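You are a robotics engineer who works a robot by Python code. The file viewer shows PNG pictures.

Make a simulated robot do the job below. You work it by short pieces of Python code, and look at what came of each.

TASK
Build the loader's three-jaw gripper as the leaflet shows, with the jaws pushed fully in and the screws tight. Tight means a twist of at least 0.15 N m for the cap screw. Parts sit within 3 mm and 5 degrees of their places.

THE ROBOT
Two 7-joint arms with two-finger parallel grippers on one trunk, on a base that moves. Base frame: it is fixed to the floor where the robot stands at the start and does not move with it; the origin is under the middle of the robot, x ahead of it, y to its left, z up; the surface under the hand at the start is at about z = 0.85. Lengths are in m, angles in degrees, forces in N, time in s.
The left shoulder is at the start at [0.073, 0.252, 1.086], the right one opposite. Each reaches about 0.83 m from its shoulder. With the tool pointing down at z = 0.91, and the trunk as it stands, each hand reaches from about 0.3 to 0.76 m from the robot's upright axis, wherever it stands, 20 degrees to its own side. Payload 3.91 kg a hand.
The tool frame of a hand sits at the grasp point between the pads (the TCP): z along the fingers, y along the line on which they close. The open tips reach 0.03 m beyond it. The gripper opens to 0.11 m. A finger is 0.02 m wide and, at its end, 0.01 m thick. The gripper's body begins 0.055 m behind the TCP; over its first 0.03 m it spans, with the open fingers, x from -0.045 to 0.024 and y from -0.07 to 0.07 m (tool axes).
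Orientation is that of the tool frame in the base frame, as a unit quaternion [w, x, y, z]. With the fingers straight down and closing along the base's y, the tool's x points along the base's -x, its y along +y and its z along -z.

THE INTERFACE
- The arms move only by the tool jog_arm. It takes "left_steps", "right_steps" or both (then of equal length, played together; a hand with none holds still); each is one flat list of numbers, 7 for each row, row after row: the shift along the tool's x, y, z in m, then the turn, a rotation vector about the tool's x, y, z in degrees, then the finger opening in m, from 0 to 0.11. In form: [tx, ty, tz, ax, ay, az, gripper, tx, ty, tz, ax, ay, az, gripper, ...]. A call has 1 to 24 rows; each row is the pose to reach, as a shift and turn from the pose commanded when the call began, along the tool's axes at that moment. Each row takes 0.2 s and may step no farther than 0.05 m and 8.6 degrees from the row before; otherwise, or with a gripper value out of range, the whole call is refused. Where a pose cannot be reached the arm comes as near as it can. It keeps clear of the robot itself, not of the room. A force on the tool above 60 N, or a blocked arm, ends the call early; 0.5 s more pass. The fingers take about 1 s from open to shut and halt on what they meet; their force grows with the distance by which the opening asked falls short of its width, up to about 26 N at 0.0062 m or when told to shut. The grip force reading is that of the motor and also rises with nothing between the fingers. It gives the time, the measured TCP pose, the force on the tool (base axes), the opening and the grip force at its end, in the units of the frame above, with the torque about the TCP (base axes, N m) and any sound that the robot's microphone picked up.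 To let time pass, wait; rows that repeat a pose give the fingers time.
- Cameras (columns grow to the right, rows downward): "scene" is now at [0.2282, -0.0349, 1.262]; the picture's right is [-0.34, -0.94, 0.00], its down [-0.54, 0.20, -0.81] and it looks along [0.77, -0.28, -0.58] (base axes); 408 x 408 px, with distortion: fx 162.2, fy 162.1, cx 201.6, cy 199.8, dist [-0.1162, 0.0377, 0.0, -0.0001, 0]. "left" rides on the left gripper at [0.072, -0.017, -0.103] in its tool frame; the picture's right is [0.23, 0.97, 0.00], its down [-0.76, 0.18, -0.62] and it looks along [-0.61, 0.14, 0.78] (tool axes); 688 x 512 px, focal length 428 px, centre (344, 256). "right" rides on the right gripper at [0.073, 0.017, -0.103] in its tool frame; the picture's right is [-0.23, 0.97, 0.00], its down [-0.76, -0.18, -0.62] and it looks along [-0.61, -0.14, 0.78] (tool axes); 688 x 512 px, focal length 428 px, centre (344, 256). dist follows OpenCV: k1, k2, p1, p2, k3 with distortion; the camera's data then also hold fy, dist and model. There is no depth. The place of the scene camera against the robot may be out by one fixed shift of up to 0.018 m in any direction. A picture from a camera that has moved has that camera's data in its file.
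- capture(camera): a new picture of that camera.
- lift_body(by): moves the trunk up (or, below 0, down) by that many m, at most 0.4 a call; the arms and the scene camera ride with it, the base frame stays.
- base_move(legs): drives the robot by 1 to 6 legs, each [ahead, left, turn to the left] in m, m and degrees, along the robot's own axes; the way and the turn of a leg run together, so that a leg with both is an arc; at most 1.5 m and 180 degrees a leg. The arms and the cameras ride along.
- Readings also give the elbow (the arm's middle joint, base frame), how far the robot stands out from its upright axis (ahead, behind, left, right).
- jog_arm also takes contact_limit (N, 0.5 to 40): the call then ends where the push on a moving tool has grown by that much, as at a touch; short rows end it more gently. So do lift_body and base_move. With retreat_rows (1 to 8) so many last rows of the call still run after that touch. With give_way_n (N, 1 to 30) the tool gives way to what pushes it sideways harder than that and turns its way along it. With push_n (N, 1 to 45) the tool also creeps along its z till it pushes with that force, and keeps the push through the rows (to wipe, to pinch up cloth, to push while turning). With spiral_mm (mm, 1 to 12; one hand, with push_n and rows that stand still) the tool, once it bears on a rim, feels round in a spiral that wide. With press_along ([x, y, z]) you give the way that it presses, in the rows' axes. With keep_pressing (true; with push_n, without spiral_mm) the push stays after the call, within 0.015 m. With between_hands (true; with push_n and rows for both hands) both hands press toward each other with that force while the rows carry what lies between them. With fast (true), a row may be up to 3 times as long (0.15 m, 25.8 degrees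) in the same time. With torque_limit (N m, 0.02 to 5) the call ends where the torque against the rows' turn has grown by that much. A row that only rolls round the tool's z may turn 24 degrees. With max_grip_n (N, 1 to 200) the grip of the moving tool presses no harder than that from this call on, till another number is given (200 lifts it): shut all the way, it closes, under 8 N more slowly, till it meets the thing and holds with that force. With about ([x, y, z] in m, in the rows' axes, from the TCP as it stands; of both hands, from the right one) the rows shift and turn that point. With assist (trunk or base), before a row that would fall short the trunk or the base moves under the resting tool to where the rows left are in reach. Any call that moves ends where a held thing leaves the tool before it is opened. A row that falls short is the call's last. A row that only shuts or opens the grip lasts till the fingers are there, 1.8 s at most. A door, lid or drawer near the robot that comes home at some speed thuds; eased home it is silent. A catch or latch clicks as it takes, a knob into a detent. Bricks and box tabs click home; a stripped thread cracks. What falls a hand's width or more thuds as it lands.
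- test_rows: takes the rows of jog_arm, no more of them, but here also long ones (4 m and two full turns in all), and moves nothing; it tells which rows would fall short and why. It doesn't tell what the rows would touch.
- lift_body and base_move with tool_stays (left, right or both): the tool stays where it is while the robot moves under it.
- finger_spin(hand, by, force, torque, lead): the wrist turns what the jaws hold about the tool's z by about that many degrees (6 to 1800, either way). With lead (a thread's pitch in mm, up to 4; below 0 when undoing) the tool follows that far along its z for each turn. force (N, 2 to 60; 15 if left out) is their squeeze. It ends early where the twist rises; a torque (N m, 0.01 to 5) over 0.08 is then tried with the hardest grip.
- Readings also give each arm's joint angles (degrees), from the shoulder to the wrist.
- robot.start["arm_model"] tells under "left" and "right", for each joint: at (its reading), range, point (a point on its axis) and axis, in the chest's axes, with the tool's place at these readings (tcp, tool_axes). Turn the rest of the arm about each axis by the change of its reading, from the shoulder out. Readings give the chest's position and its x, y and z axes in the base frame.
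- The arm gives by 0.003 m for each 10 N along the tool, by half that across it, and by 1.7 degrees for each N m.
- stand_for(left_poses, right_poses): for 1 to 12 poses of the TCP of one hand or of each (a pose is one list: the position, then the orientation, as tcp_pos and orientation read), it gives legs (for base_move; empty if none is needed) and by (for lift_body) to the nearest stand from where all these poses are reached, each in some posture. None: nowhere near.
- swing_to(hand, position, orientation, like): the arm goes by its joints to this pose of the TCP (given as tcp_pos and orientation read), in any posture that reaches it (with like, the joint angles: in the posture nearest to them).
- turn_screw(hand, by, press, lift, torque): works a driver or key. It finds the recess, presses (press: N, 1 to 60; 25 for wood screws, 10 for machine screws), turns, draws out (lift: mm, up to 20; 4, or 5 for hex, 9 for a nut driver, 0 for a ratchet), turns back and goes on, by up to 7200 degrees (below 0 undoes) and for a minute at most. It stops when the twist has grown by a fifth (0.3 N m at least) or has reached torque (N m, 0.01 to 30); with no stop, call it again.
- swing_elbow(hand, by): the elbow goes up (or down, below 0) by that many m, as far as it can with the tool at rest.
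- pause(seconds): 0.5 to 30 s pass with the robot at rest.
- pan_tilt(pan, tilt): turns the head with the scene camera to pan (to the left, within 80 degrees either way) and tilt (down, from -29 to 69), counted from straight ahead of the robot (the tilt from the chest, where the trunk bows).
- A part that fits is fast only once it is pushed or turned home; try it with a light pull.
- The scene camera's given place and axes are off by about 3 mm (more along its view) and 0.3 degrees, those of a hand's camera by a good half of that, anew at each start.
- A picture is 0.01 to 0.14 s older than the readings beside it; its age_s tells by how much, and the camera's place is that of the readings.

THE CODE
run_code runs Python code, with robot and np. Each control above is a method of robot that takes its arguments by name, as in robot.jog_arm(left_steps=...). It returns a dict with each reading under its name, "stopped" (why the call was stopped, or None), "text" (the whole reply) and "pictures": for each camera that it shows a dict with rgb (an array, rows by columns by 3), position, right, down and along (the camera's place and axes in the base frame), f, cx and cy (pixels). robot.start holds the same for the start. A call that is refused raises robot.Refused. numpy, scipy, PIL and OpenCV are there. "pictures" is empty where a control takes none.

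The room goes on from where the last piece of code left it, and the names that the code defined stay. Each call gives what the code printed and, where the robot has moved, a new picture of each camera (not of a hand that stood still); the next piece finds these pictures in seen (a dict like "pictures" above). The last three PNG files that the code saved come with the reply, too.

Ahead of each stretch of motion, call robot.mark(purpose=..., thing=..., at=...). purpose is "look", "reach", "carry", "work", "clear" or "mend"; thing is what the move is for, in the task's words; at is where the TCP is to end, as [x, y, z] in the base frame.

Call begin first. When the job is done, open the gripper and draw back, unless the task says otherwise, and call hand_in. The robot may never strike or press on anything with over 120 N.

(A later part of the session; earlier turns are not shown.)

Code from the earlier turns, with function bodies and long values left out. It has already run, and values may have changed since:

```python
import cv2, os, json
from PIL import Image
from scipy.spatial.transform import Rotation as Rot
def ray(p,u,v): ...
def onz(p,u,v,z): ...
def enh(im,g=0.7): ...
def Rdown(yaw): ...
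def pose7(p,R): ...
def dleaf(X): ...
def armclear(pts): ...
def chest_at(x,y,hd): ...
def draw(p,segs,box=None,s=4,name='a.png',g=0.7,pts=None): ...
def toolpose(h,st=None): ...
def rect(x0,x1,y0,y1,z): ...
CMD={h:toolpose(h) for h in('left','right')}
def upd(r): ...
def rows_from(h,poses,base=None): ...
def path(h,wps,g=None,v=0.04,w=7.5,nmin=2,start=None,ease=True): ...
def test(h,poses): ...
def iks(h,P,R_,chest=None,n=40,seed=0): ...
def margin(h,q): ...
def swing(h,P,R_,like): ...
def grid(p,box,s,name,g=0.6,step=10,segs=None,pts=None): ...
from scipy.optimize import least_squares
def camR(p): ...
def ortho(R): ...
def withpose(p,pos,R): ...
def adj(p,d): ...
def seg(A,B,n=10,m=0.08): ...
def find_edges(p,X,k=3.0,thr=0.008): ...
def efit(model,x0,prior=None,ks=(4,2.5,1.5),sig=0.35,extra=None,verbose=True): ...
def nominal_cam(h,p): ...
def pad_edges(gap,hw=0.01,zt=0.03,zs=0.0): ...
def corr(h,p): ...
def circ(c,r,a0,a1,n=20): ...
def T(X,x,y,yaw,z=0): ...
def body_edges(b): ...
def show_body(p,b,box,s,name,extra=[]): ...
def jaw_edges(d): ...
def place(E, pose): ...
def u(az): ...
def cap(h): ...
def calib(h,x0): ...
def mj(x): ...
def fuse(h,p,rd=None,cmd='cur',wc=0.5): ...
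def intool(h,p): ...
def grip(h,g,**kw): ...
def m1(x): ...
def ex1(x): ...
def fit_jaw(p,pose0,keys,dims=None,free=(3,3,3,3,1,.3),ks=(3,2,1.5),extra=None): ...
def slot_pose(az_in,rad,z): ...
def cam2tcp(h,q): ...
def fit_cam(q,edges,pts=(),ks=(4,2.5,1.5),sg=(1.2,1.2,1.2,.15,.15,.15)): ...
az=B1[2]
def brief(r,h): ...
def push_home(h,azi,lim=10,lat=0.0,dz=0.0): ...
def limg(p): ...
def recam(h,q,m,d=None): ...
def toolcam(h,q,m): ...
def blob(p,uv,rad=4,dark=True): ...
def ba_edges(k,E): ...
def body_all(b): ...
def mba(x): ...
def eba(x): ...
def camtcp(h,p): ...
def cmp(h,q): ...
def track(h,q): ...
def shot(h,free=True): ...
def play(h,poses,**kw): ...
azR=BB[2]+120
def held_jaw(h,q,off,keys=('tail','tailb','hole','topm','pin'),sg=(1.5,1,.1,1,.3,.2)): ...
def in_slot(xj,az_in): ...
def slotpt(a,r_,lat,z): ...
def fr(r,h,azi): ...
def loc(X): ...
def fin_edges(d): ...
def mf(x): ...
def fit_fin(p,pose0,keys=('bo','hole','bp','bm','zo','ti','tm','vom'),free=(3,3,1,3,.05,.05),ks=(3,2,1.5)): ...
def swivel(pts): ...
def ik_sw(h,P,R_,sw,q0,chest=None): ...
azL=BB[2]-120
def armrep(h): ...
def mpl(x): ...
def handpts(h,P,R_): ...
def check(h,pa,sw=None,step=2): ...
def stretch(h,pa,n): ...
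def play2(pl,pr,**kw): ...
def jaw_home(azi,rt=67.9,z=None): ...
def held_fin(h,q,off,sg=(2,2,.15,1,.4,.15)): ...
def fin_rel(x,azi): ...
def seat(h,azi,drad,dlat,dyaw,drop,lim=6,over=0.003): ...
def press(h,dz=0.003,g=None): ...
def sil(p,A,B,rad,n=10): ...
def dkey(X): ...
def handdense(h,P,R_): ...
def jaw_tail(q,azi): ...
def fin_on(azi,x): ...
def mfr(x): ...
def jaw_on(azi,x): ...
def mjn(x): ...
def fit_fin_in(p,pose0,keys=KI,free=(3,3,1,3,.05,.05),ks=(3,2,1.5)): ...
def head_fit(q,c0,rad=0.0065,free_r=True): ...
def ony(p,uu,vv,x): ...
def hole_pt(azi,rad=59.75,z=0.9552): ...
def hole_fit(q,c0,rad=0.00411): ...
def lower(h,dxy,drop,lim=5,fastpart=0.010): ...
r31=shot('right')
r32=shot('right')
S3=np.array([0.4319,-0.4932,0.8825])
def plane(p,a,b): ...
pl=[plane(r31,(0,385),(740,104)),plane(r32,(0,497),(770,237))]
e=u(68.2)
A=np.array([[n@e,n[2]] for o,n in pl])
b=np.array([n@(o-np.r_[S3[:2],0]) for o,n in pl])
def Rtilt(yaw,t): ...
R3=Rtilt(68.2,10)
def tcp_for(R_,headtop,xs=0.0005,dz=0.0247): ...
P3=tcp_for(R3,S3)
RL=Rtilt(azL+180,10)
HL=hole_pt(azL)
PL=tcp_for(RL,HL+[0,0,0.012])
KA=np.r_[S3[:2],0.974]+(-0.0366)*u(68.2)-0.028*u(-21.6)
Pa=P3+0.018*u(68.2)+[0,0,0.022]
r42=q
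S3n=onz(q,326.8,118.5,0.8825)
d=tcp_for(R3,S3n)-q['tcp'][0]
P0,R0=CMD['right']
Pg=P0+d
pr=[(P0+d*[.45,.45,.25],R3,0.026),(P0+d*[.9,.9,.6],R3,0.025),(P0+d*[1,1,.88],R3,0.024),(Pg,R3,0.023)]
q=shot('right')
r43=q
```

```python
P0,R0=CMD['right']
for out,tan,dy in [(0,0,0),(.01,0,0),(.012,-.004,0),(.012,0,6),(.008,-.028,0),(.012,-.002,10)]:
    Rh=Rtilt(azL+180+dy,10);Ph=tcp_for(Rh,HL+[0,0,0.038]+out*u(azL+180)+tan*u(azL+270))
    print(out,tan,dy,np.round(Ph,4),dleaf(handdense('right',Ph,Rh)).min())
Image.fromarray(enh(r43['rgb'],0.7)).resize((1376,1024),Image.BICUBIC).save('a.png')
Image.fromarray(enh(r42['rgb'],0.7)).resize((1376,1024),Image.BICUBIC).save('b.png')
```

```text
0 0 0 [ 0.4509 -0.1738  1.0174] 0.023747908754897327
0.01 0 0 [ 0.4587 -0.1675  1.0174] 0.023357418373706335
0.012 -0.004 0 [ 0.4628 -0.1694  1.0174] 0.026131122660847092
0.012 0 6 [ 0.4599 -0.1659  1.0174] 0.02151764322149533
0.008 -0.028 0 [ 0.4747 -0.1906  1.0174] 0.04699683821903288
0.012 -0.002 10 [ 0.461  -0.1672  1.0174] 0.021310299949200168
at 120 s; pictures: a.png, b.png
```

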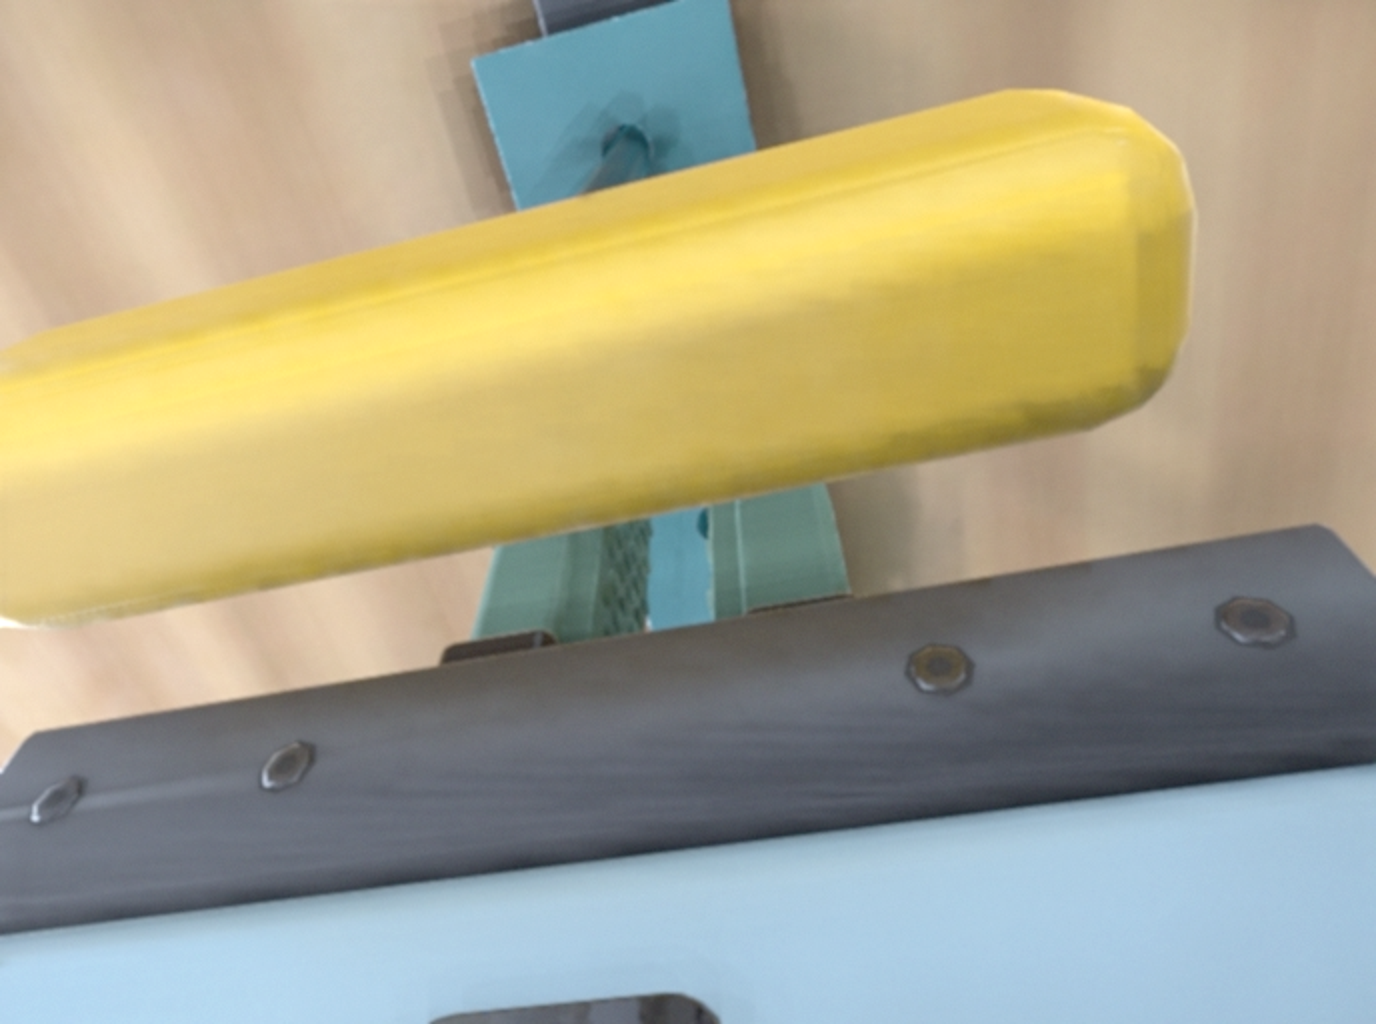

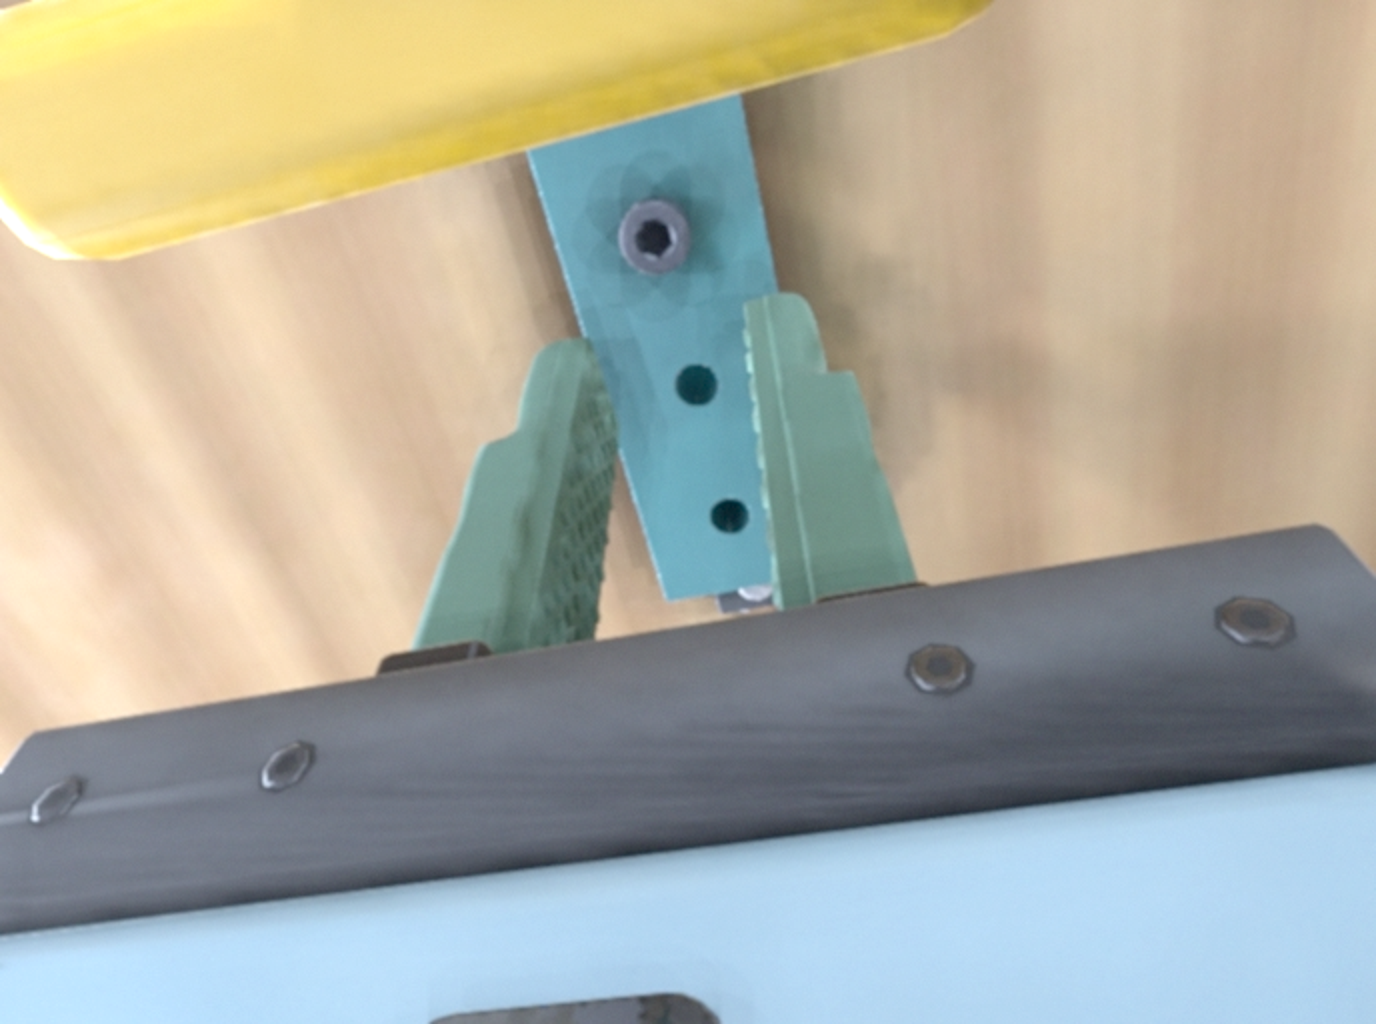

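```python
Ph=tcp_for(RL,HL+[0,0,0.038]+0.012*u(azL+180)-0.004*u(azL+270))
pr=[(P0+[0,0,0.006],R0,0.0),(P0+[0,0,0.018],R0,0.0)]
pr+=path('right',[(P0+[0.002,0.005,0.04],R0),([0.452,-0.43,0.985],Rtilt(63,10)),([0.478,-0.32,1.018],Rtilt(51,10)),([0.482,-0.22,1.023],Rtilt(42,10)),(Ph,RL)],start=(P0+[0,0,0.018],R0))
print(len(pr),min(dkey(handdense('right',p[0],p[1])).min() for p in pr));check('right',pr)
test('right',pr)
robot.mark(purpose='carry',thing='third cap screw',at=[float(x) for x in PL])
r=play('right',pr)
q=shot('right');r44=q
grid(q,(240,60,440,290),4,'a.png',segs=[circ(HL,0.00411,0,360,30)])
```

```text
13 0.013974223791820194
arm axis to leaflet [0.375 0.371 0.323 0.272 0.22  0.171 0.133] 
hand to leaflet [0.339 0.328 0.261 0.189 0.122 0.07  0.025] 
j7 [-48. -47. -34. -20.  -6.   7.  17.]
test: every row is in reach
t=122.9 right P=[ 0.4605 -0.1694  1.0168] yaw=38.6 tilt=9.7 F=[-0.9, -0.5, 0.3] T=[-0.01, 0.0, 0.02] gap=0.0118 gf=25.1 q=[87.6, -0.9, -87.9, 85.4, 82.6, -100.8, 17.1] elb=[0.2871, -0.3846, 1.1982] []
at 123 s; pictures: scene, right, a.png
```

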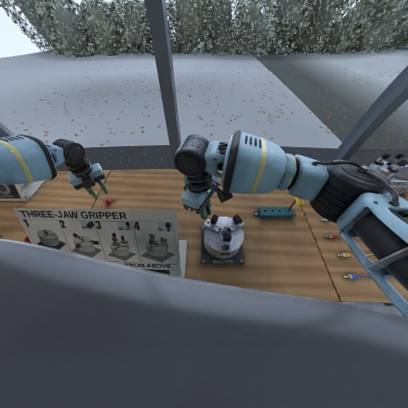

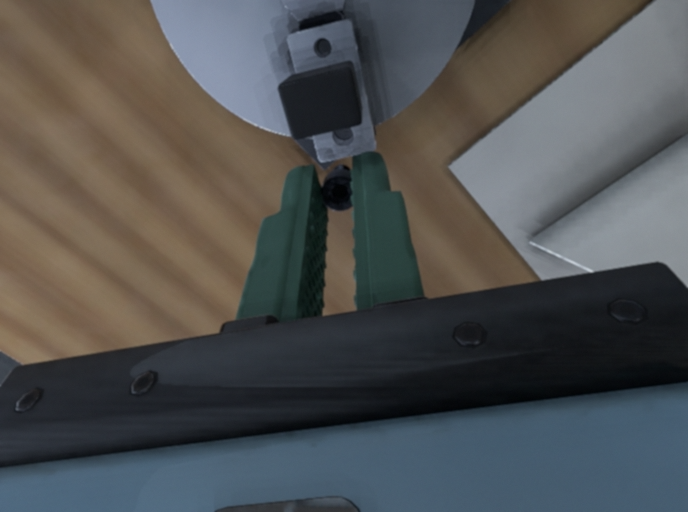

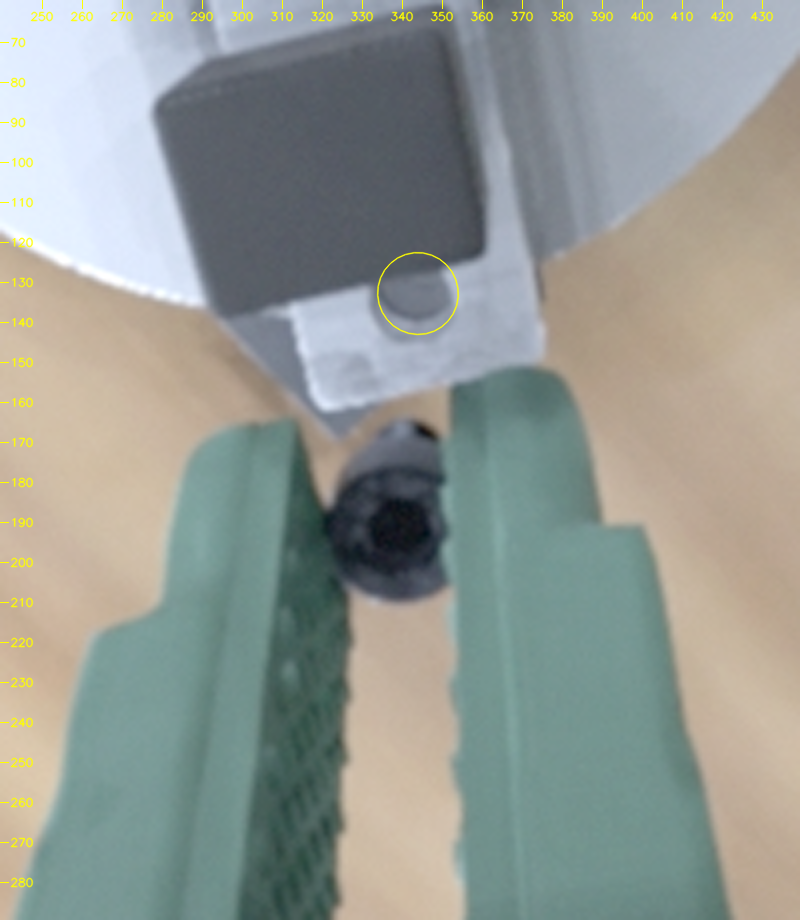

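```python
qi=intool('right',q)
X=onz(qi,339.2,192.6,0.0245);print('screw in tool',X*1e3)
Hh=onz(q,342.1,134.4,0.9552);print(Hh,(Hh-HL)*1e3)
P,R_=q['tcp'];print(P,CMD['right'][0])
Xs=P+R_@X;Xt=Xs-[0,0,0.0235]
print(Xs,(Hh-Xs)*1e3)
grid(q,(305,115,380,220),9,'a.png',g=0.45,segs=[circ(Hh,0.00411,0,360,30),circ(Xs,0.0064,0,360,30),(circ(Xs-[0,0,.008],0.0064,0,360,30),(0,255,0)),(circ(Xt,0.0035,0,360,30),(255,0,0))])
grid(q,(305,115,380,220),9,'b.png',g=0.45)
```

```text
screw in tool [-0.353   0.0298 24.5   ]
[ 0.448  -0.1772  0.9552] [ 0.8479 -0.446   0.    ]
[ 0.4607 -0.1696  1.017 ] [ 0.4618 -0.1695  1.0172]
[ 0.4577 -0.172   0.9928] [ -9.6359  -5.2388 -37.5874]
at 123 s; pictures: a.png, b.png
```

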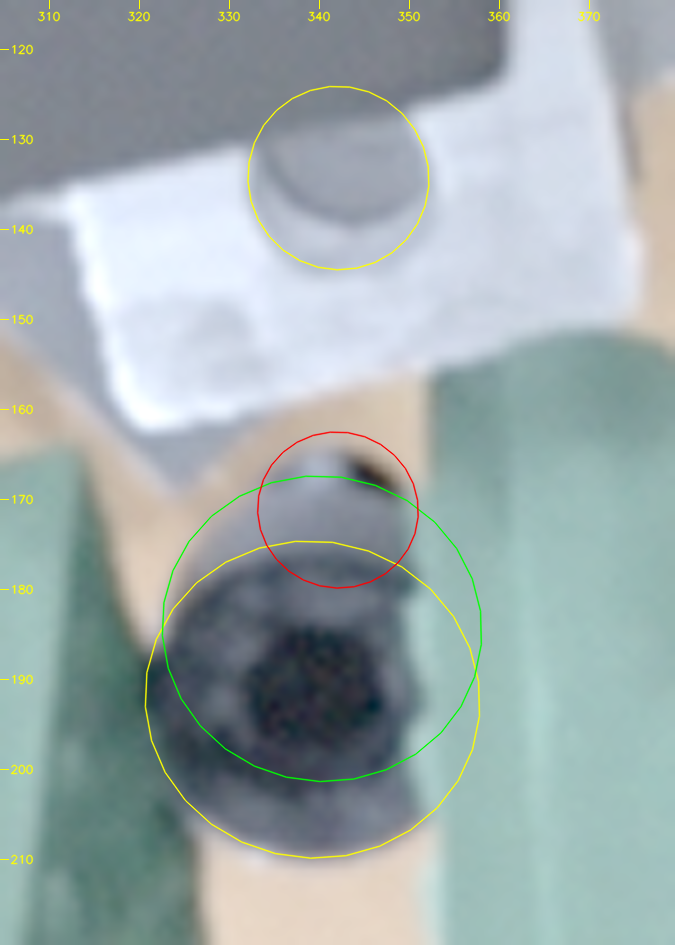

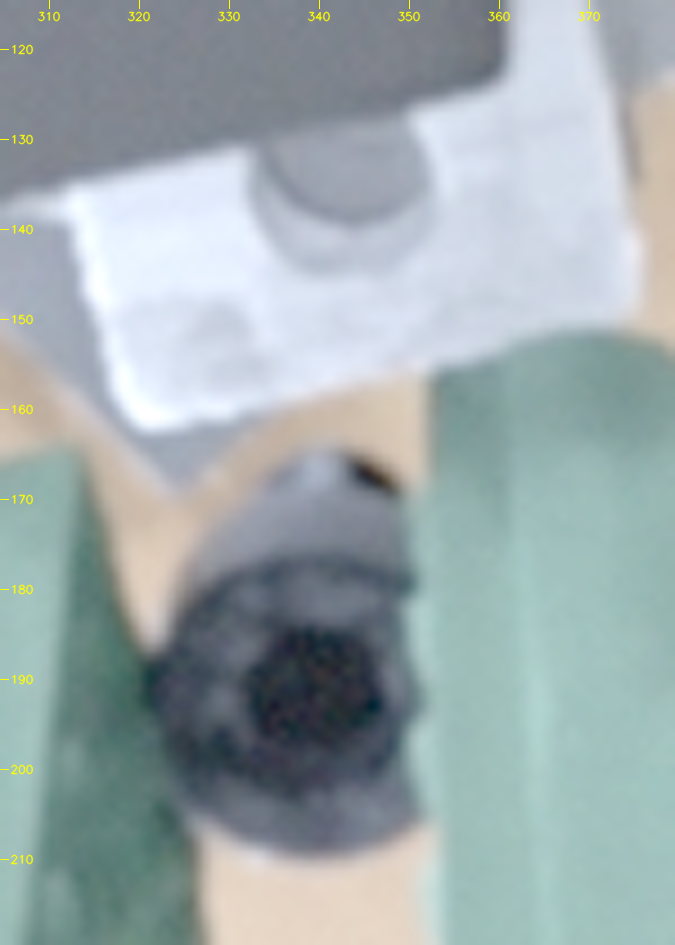

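```python
P0,R0=CMD['right'];d=np.r_[(Hh-Xs)[:2],0]
poses=[(P0+0.6*d-[0,0,0.002],R0,0.0),(P0+d-[0,0,0.006],R0,0.0)]+[(P0+d-[0,0,s],R0,0.0) for s in(0.010,0.014,0.018,0.022,0.026,0.029)]
r=play('right',poses,contact_limit=5);print('dropped %.1f'%((P0[2]-r['right_tcp_pos'][2])*1e3))
q=shot('right',free=False);r45=q
grid(q,(280,100,400,240),6,'a.png')
```

```text
t=125.2 right P=[ 0.4511 -0.1744  0.9931] yaw=38.8 tilt=9.8 F=[-2.8, 1.3, 0.5] T=[0.02, 0.08, 0.02] gap=0.0118 gf=26.3 q=[85.2, 0.6, -89.3, 86.8, 80.9, -99.2, 17.1] elb=[0.2831, -0.3908, 1.1863] ["stopped in row 8 (right hand): the force on the tool changed by as much as was asked; the commanded pose now lies on the row's line, as far along as the tool got"]
  cmd now [ 0.4522 -0.1747  0.9931]
dropped 24.1
at 125 s; pictures: scene, right, a.png
```

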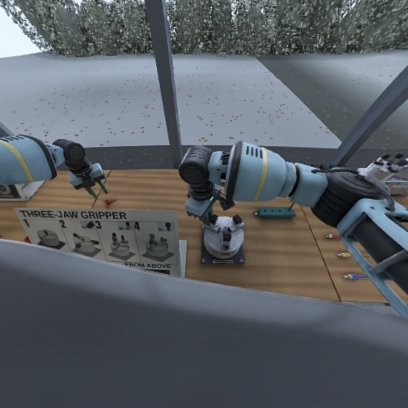

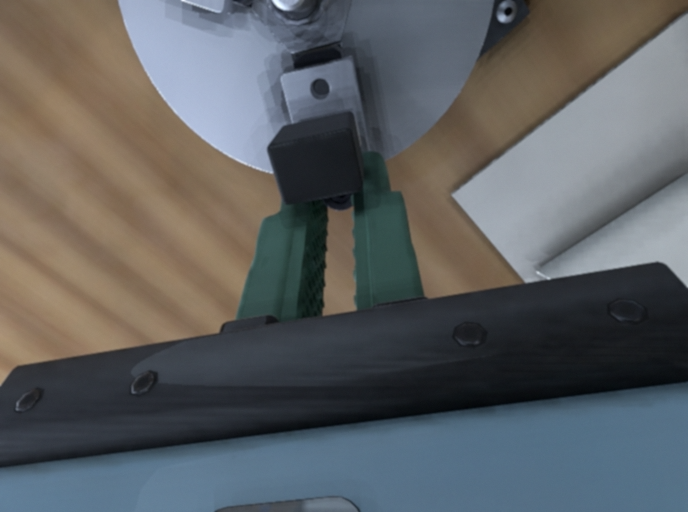

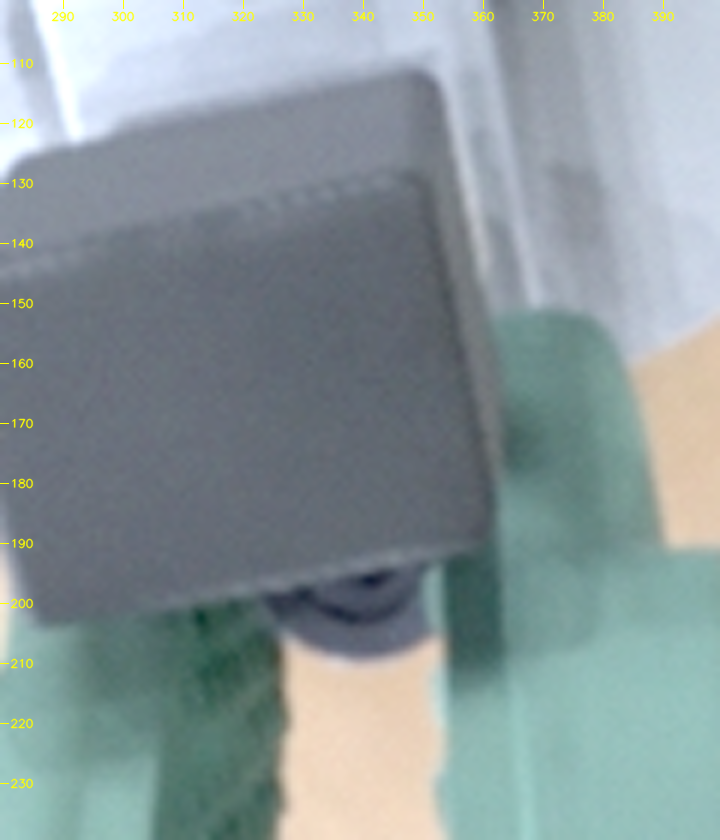

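```python
KH=onz(r43,627/2-.25,146/2-.25,0.8745);print('key hole',KH,(KH-S3n)@u(68.2),(KH-S3n)@u(158.2))
# silhouette lines (2x pixels)
LN=[(r31,(0,385),(740,104),1),(r32,(0,497),(770,237),1),(r42,(110,257),(740,94),1),(r43,(60,624),(1090,429),1),(r43,(50,330),(1000,90),-1)]
PLN=[plane(p,a,b) for p,a,b,s in LN]
e=u(68.2);A=[];b=[]
for (o,n),l in zip(PLN,LN):
    n=n*np.sign(n@e);A.append([n@e,n[2],l[3]]);b.append(n@(o-np.r_[KH[:2],0]))
    print(np.round(n,3),'az',np.degrees(np.arctan2(-n[0],n[1])))
x,*_=np.linalg.lstsq(np.array(A),np.array(b),rcond=None);print(x,(np.array(A)@x-b)*1e3)
grid(r43,(280,40,350,110),10,'a.png',segs=[circ(KH,0.004,0,360,30)])
```

```text
key hole [ 0.4175 -0.5287  0.8745] -0.03769304793647042 0.0010707300808864507
[0.354 0.906 0.234] az -21.319045992054473
[0.343 0.866 0.363] az -21.625360640051483
[0.368 0.928 0.053] az -21.610689356656465
[0.324 0.827 0.46 ] az -21.39366487995468
[0.358 0.927 0.11 ] az -21.13223726565728
[0.0039 0.9736 0.0093] [ 0.0345 -0.1196  0.0102  0.0755  0.0006]
at 125 s; pictures: a.png
```

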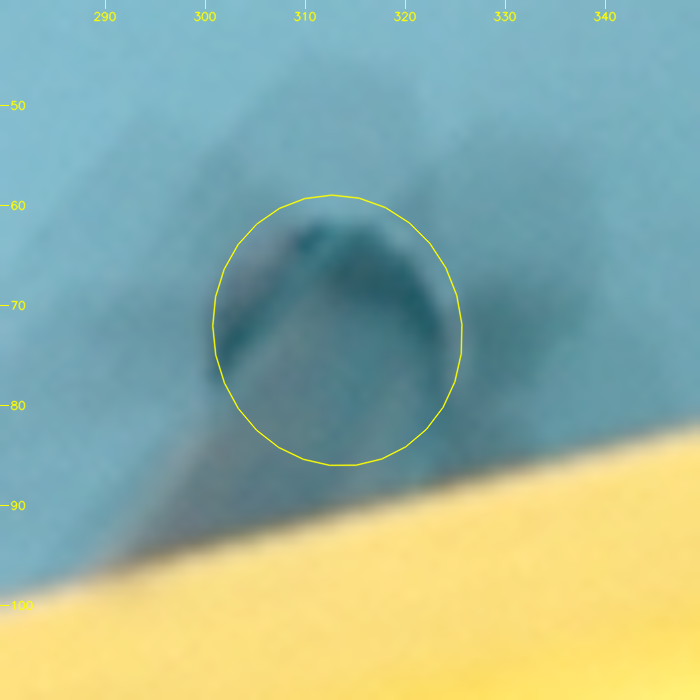

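```python
print([j['range'] for j in robot.start['arm_model']['right']['joints']] if 'joints' in robot.start['arm_model']['right'] else robot.start['arm_model']['right'])
for p,a,b in [(r42,(110,257),(940,38)),(r43,(60,624),(1090,429))]:
    print([round(float((onz(p,c[0]/2,c[1]/2,0.9736)-KH)@u(158.2))*1e3,1) for c in(a,b)])
print((onz(r43,1196/2,225/2,0.9736)-KH)@u(158.2))
RK=Rdown(-21.5);PK=np.r_[KH[:2],0.9736]
T=[(PK,RK,0.04)]
for a in(azR,az,azL):
    for yw in(70,-20,-80): T.append((hole_pt(a,59.75,1.09),Rdown(yw),0))
for t in T:
    test('right',[t])
check('right',T,step=1)
```

```text
{'at': [55.09, 123.2, 12.53, 122.48, 137.93, -102.14, 34.22], 'range': [[-66.0, 170.0], [-23.0, 147.0], [-147.0, 147.0], [2.0, 144.0], [-164.0, 164.0], [-115.0, 115.0], [-172.0, 172.0]], 'point': [[0.02, -0.182, 0.0], [0.02, -0.252, 0.0], [-0.0248, -0.3355, 0.0313], [-0.1171, -0.5269, 0.1314], [-0.0642, -0.4921, 0.2124], [0.0584, -0.3773, 0.3366], [0.0865, -0.3773, 0.2893]], 'axis': [[0.0, -1.0, 0.0], [-0.5723, 0.0, -0.8201], [-0.449, -0.8368, 0.3134], [-0.794, 0.5345, 0.2895], [0.5868, 0.5496, 0.5946], [0.4831, -0.827, 0.2876], [0.5119, 0.0003, -0.859]], 'slides': [False, False, False, False, False, False, False], 'tcp': [0.1556, -0.3773, 0.1734], 'tool_axes': [[-0.859, 0.0001, -0.5119], [0.0, 1.0, 0.0003], [0.5119, 0.0003, -0.859]]}
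[-34.9, 33.8]
[-35.9, 35.7]
0.04117025098261487
test: every row is in reach
test: every row is in reach
test: every row is in reach
test: every row is in reach
test: every row is in reach
test: every row is in reach
test: every row is in reach
test: every row is in reach
test: every row is in reach
test: every row is in reach
arm axis to leaflet [0.447 0.255 0.255 0.255 0.217 0.217 0.217 0.196 0.196 0.196] 
hand to leaflet [0.373 0.142 0.121 0.111 0.096 0.069 0.081 0.051 0.048 0.076] 
j7 [ 31. -16.  74. 134.   4.  94. 154. -10.  80. 140.]
at 125 s; pictures: scene
```

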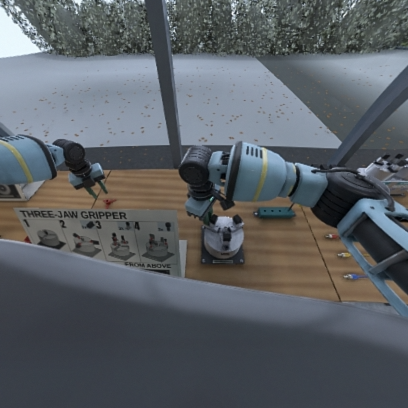

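```python
robot.mark(purpose='clear',thing='third cap screw',at=[0.470,-0.178,1.02])
r=grip('right',0.020)
P0,R0=CMD['right']
Pk=np.r_[KH[:2],1.04]+0.035*u(68.2)
pr=path('right',[(P0+0.003*u(38.7)+[0,0,0.016],R0),([0.468,-0.182,1.032],Rtilt(36,9)),([0.474,-0.25,1.056],Rtilt(22,6)),([0.455,-0.39,1.058],Rtilt(-6,2)),(Pk,RK)],g=0.042)
print(len(pr));check('right',pr)
robot.mark(purpose='reach',thing='hex key',at=[float(x) for x in PK])
r=play('right',pr)
q=shot('right');r46=q
Image.fromarray(enh(q['rgb'],0.7)).resize((1376,1024),Image.BICUBIC).save('a.png')
sc=cap('scene');grid(sc,(190,200,260,270),12,'b.png')
```

```text
t=125.8 right P=[ 0.4536 -0.1751  0.9911] yaw=38.6 tilt=10.1 F=[0.2, 0.5, 0.2] T=[-0.02, -0.01, -0.01] gap=0.0195 gf=0.1 q=[85.3, 0.4, -89.4, 86.4, 80.7, -99.3, 17.1] elb=[0.2809, -0.3936, 1.1872] []
11
arm axis to leaflet [0.131 0.202 0.26  0.322 0.385 0.429] 
hand to leaflet [0.025 0.082 0.152 0.217 0.286 0.338] 
j7 [18. 23. 29. 35. 37. 37.]
t=128.3 right P=[ 0.4291 -0.4973  1.0394] yaw=-21.7 tilt=0.2 F=[-0.1, -0.7, 0.0] T=[-0.01, 0.0, 0.0] gap=0.0416 gf=0.0 q=[85.9, 39.1, -77.3, 86.0, 80.9, -94.6, 36.7] elb=[0.1215, -0.5496, 1.2104] []
at 128 s; pictures: scene, right, a.png, b.png
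```

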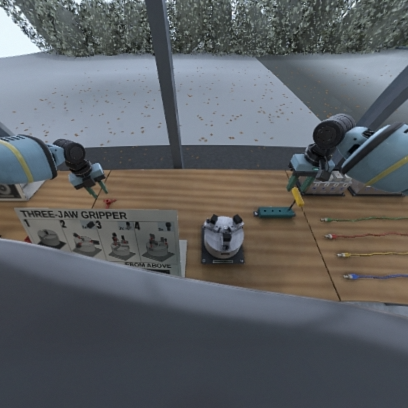

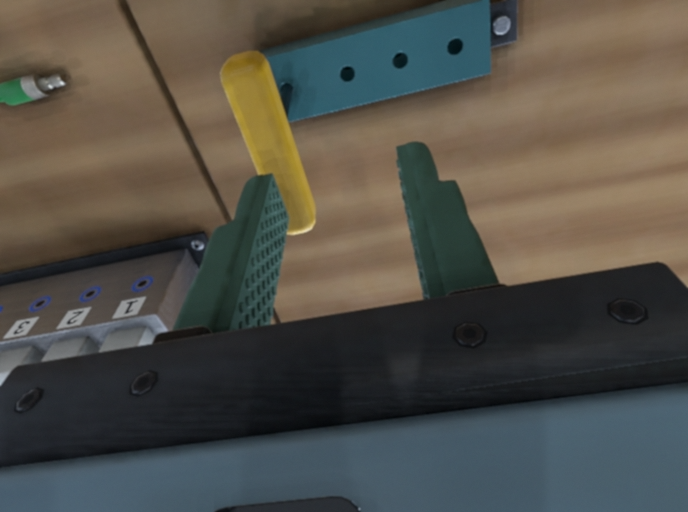

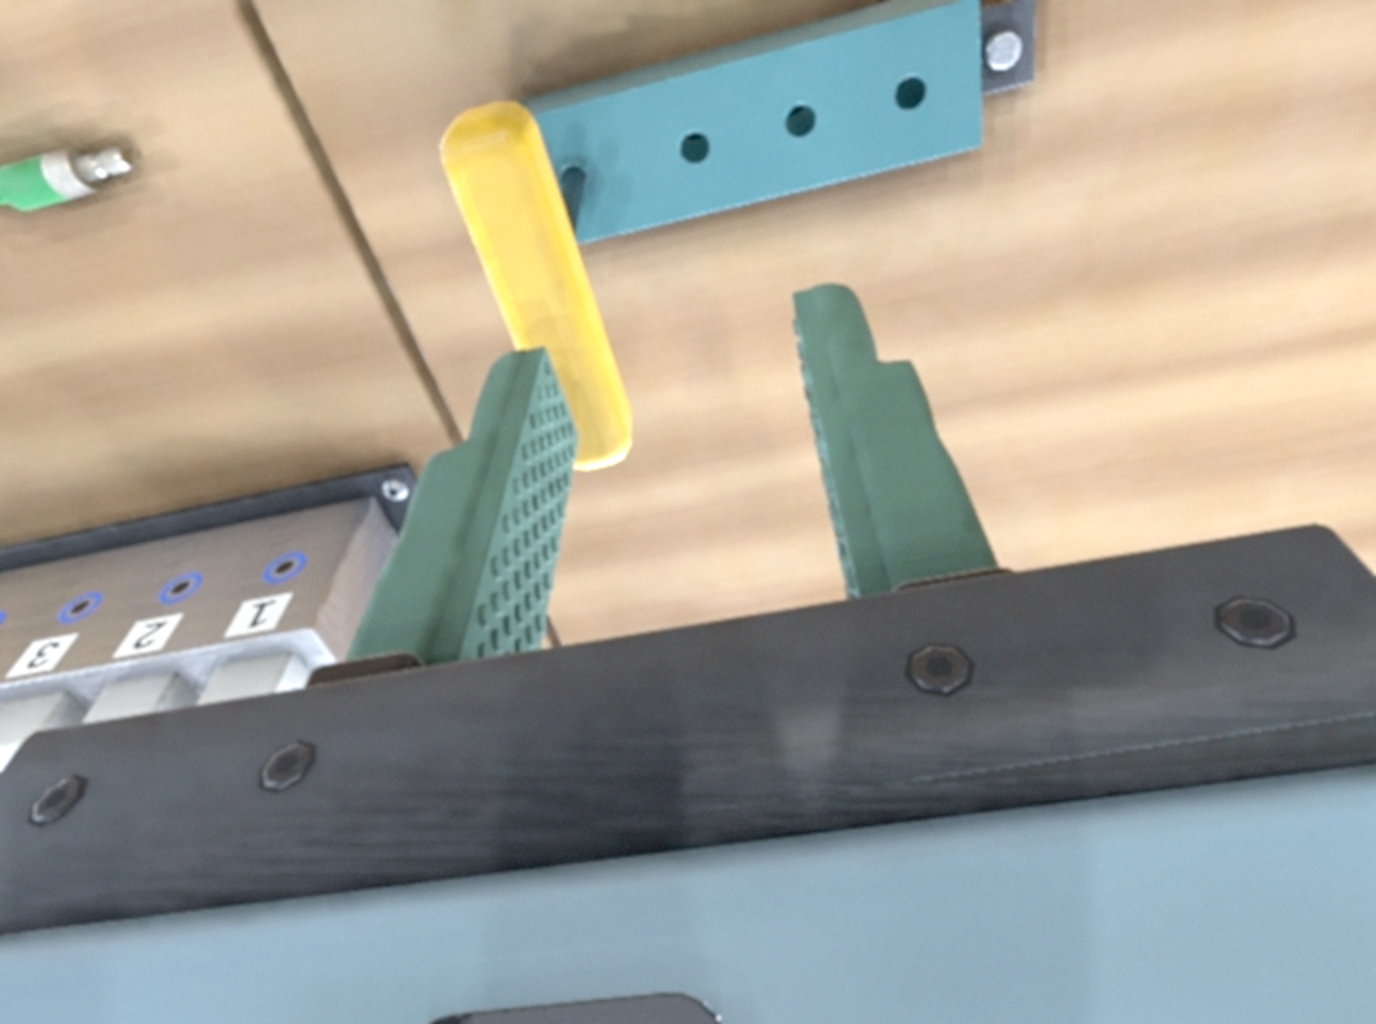

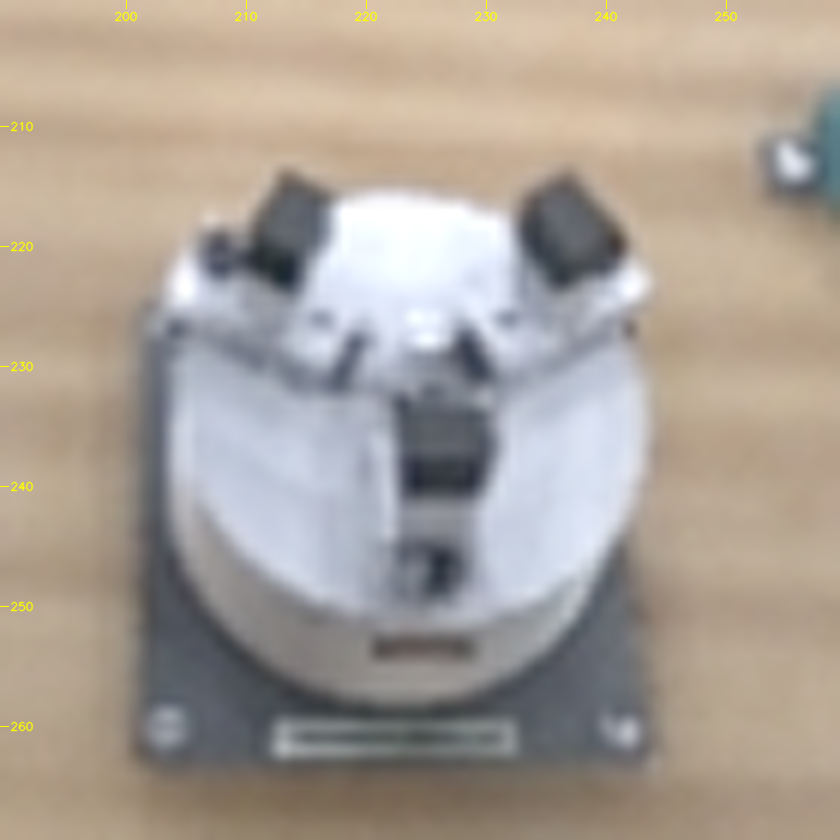

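```python
for px in[(694,147),(801,120),(910,93),(572,181)]: print(onz(q,px[0]/2-.25,px[1]/2-.25,0.8745))
print(q['tcp'][0],CMD['right'][0])
Kc=np.r_[KH[:2],0.9736]+0.0039*u(68.2)
grid(q,(200,30,340,250),5,'a.png',segs=[circ(KH,0.0038,0,360,30),seg(KH,Kc),seg(Kc-0.041*u(158.3),Kc+0.041*u(158.3))]+[seg(Kc-0.035*u(158.3)+s*0.0093*u(68.3),Kc+0.035*u(158.3)+s*0.0093*u(68.3)) for s in(1,-1)])
grid(q,(265,70,310,130),14,'b.png',g=0.5,segs=[circ(KH,0.0038,0,360,30)])
```

```text
[ 0.4313 -0.494   0.8745]
[ 0.443  -0.4638  0.8745]
[ 0.4546 -0.4343  0.8745]
[ 0.4181 -0.5304  0.8745]
[ 0.4293 -0.4972  1.0393] [ 0.4293 -0.4972  1.0393]
at 128 s; pictures: a.png, b.png
```

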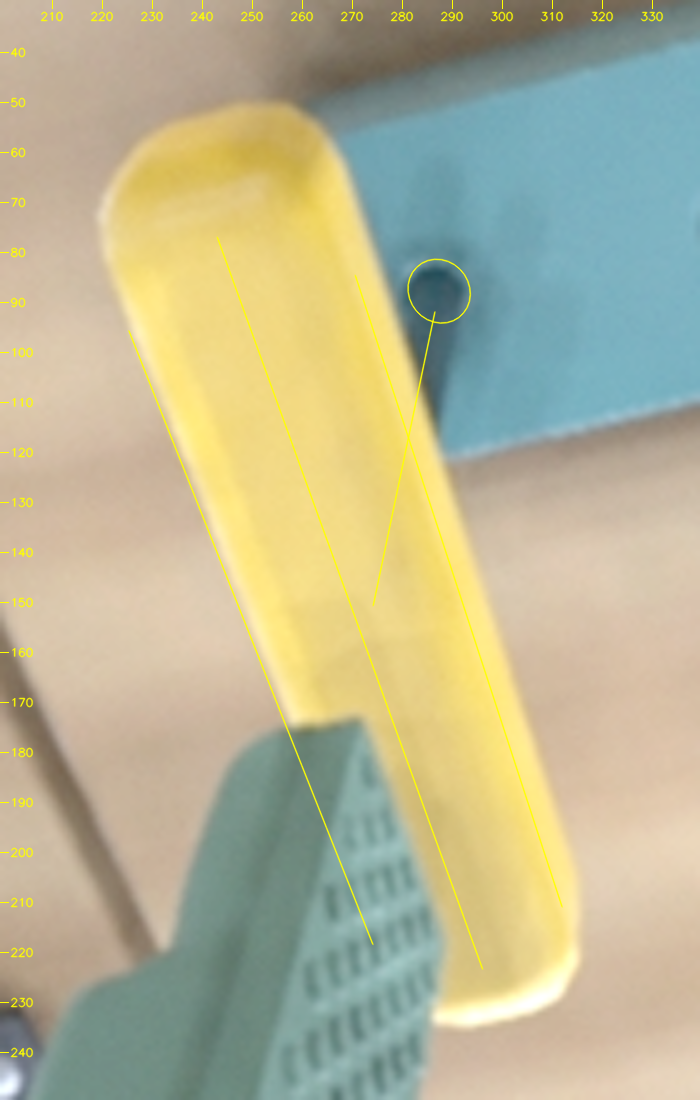

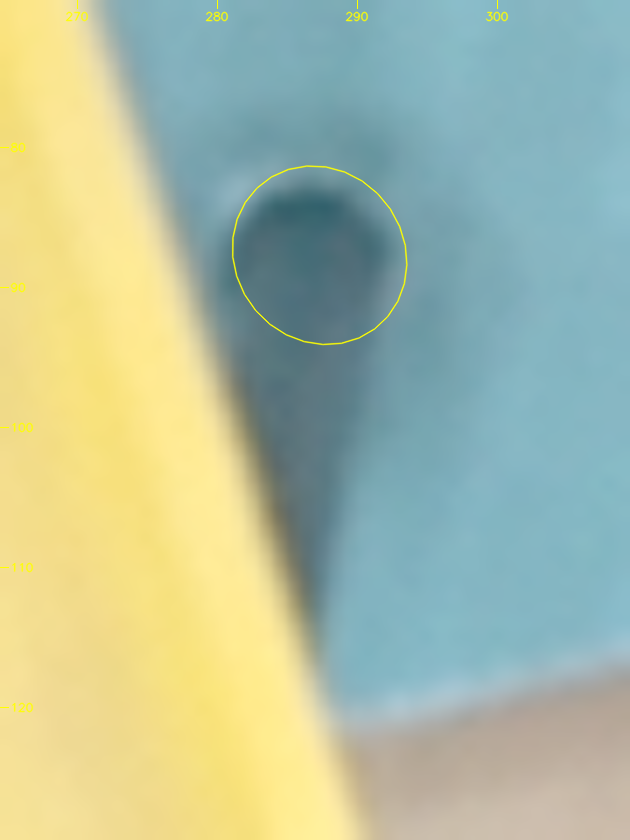

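```python
KH2=onz(q,286.5,88.8,0.8745);print(KH2)
ex=u(158.3)
res=[]
for (a,b),sg in[(((470,108),(500,101)),1),(((580,469),(610,465)),-1)]:
    o,d=ray(q,(a[0]+b[0])/4-.25,(a[1]+b[1])/4-.25)
    d2=np.array([d@ex,d[2]]);n=np.array([-d2[1],d2[0]]);n/=np.linalg.norm(n);n*=np.sign(n[0])*sg   # outward normal
    c=n@np.array([(o-KH2)@ex,o[2]-0.9736])
    for rc in(0.004,0.006,0.008):
        # support = |nx|*(L-rc)+|nz|*(H-rc)+rc + nx*x0
        print(sg,rc,'end at',sg*((c-abs(n[1])*(0.0093-rc)-rc)/abs(n[0])+rc)*1e3)
```

```text
[ 0.4177 -0.5295  0.8745]
1 0.004 end at 42.21577178098719
1 0.006 end at 42.53721253050142
1 0.008 end at 42.85865328001565
-1 0.004 end at -35.369958044723425
-1 0.006 end at -36.29767789641907
-1 0.008 end at -37.2253977481147
at 128 s; pictures: none, as the robot has not moved
```

```python
def ymask(p):
    im=cv2.GaussianBlur(p['rgb'].astype(np.float32),(0,0),0.8);R_,G_,B_=im[...,0],im[...,1],im[...,2]
    s=(np.minimum(R_,G_)-B_)/(R_+G_+B_+10)
    m=((s>0.15)&(R_>G_*0.98)).astype(np.uint8)
    m=cv2.morphologyEx(m,cv2.MORPH_OPEN,np.ones((5,5),np.uint8))
    n,lab,st,_=cv2.connectedComponentsWithStats(m);k=1+np.argmax(st[1:,4]);return (lab==k).astype(np.uint8)
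ims=[];CT=[]
for p in(r31,r32,r42,r43,r46):
    m=ymask(p);c=max(cv2.findContours(m,cv2.RETR_EXTERNAL,cv2.CHAIN_APPROX_NONE)[0],key=len)[:,0]
    c=c[(c[:,0]>2)&(c[:,1]>2)]
    if p is r46: c=c[~((c[:,1]>170)&(c[:,0]<291))]
    CT.append((p,c[::6]))
    im=p['rgb'].copy();im[c[:,1],c[:,0]]=(255,0,0);ims.append(im)
Image.fromarray(np.vstack([np.hstack([ims[1],ims[2]]),np.hstack([ims[3],ims[4]])])).save('a.png')
```

```text
at 128 s; pictures: a.png
```

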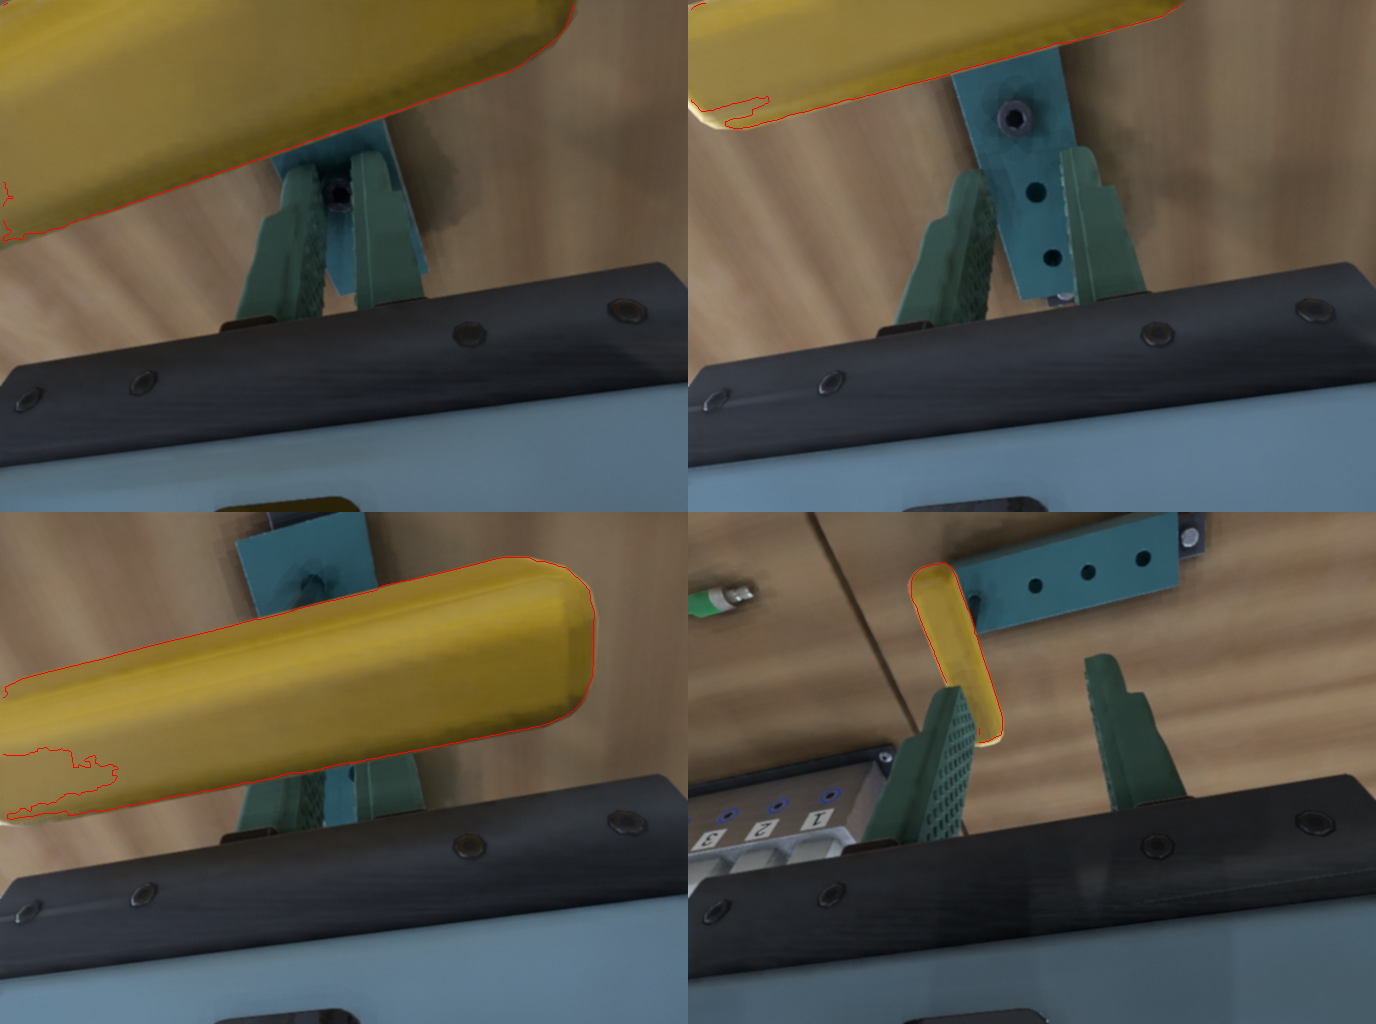

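```python
PTS=[]
for p,c in CT:
    if p is r46:
        c=c[(c[:,1]<205)&~((c[:,0]<262)&(c[:,1]>85)&(c[:,0]<225+(c[:,1]-85)*0.45+6))]
        c=np.vstack([c,[[290,234.3],[298,234.3],[306,232.5],[312,229.5],[315,222],[315.4,211],[221,80],[240,129],[256,170]]])
    else:
        c=c[c[:,0]>125]
        if p is r42: c=np.vstack([c,[[1,103],[10,114],[20,124],[31,129],[50,129.5],[80,123]]])
        if p is r43: c=np.vstack([c,[[3,309.5],[15,313],[30,312.5],[60,307],[3,174],[25,165.5]]])
    PTS.append((p,[ray(p,a,b) for a,b in c]))
def sdf(X,L,W,H,rc):
    d=np.abs(X)-np.array([L,W,H])+rc
    return np.linalg.norm(np.maximum(d,0),axis=-1)+np.minimum(d.max(-1),0)-rc
def resk(x):
    c=KH2+np.r_[0,0,0.099]+ (x[0]*ex+x[1]*u(68.3)+[0,0,x[2]])*1e-3
    zz=(c-KH2)/np.linalg.norm(c-KH2);xx=u(x[3]);xx=xx-(xx@zz)*zz;xx/=np.linalg.norm(xx);Rk=np.c_[xx,np.cross(zz,xx),zz]
    out=[]
    for i,(p,rs) in enumerate(PTS):
        o=rs[0][0]+x[8+3*i:11+3*i]*1e-3;D=np.array([d for _,d in rs])
        t=np.linspace(0.02,0.22,500)
        X=((o+D[:,None]*t[None,:,None])-c)@Rk*1e3
        out.append(sdf(X,*x[4:8]).min(1)/0.25*np.sqrt(20/len(D)))
    out.append(x[8:]/np.r_[np.ones(12)*0.6,np.ones(3)*0.15])
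    return np.concatenate(out)
s=least_squares(resk,np.r_[1,4,0,158.3,40,9,9,6,np.zeros(15)],loss='soft_l1',diff_step=None)
print(np.round(s.x[:8],2),np.round(np.sqrt(np.diag(np.linalg.pinv(s.jac.T@s.jac)))[:8],2),np.round(s.x[8:],1),s.cost)
```

```text
[  0.63   4.9   -5.21 158.78  40.23   8.78  10.9    6.36] [0.31 0.21 0.67 0.11 0.28 0.17 0.52 0.51] [-0.   0.1  0.  -0.8 -0.2 -0.  -0.3  0.4 -0.1 -0.  -0.6 -0.1  0.1 -0.   0. ] 17.971272000770817
at 128 s; pictures: none, as the robot has not moved
```

```python
RK=Rdown(-21.25);PK=np.r_[KH2[:2],0.9685]+0.0004*ex+0.0005*u(68.3)
pr=path('right',[(PK+0.012*u(68.3)+[0,0,0.056],RK),(PK+0.003*u(68.3)+[0,0,0.032],RK),(PK,RK)],g=0.036,v=0.025)
for p in pr: print(np.round((p[0]-PK)@u(68.3)*1e3,1),np.round(p[0][2],4),p[2])
r=play('right',pr)
r=grip('right',0.0)
q=shot('right');r47=q;print(q['tcp'][0],PK)
```

```text
21.5 1.0333 0.040285714285714286
8.6 1.0186 0.03857142857142857
2.6 0.9979 0.03685714285714285
0.3 0.9771 0.036
0.0 0.9685 0.036
t=129.7 right P=[ 0.4185 -0.5295  0.9689] yaw=-21.3 tilt=0.5 F=[0.2, -0.1, -0.5] T=[0.01, -0.02, -0.01] gap=0.0366 gf=0.0 q=[80.6, 40.8, -80.4, 81.5, 77.4, -86.8, 30.9] elb=[0.1146, -0.5481, 1.1848] []
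t=130.2 right P=[ 0.4186 -0.5296  0.9691] yaw=-21.3 tilt=0.5 F=[-0.8, -0.3, 1.2] T=[-0.03, 0.01, -0.03] gap=0.0174 gf=26.1 q=[80.6, 40.7, -80.4, 81.5, 77.4, -86.9, 30.9] elb=[0.1146, -0.5481, 1.1848] []
[ 0.4183 -0.529   0.9692] [ 0.4175 -0.5289  0.9685]
at 130 s; pictures: scene, right
```

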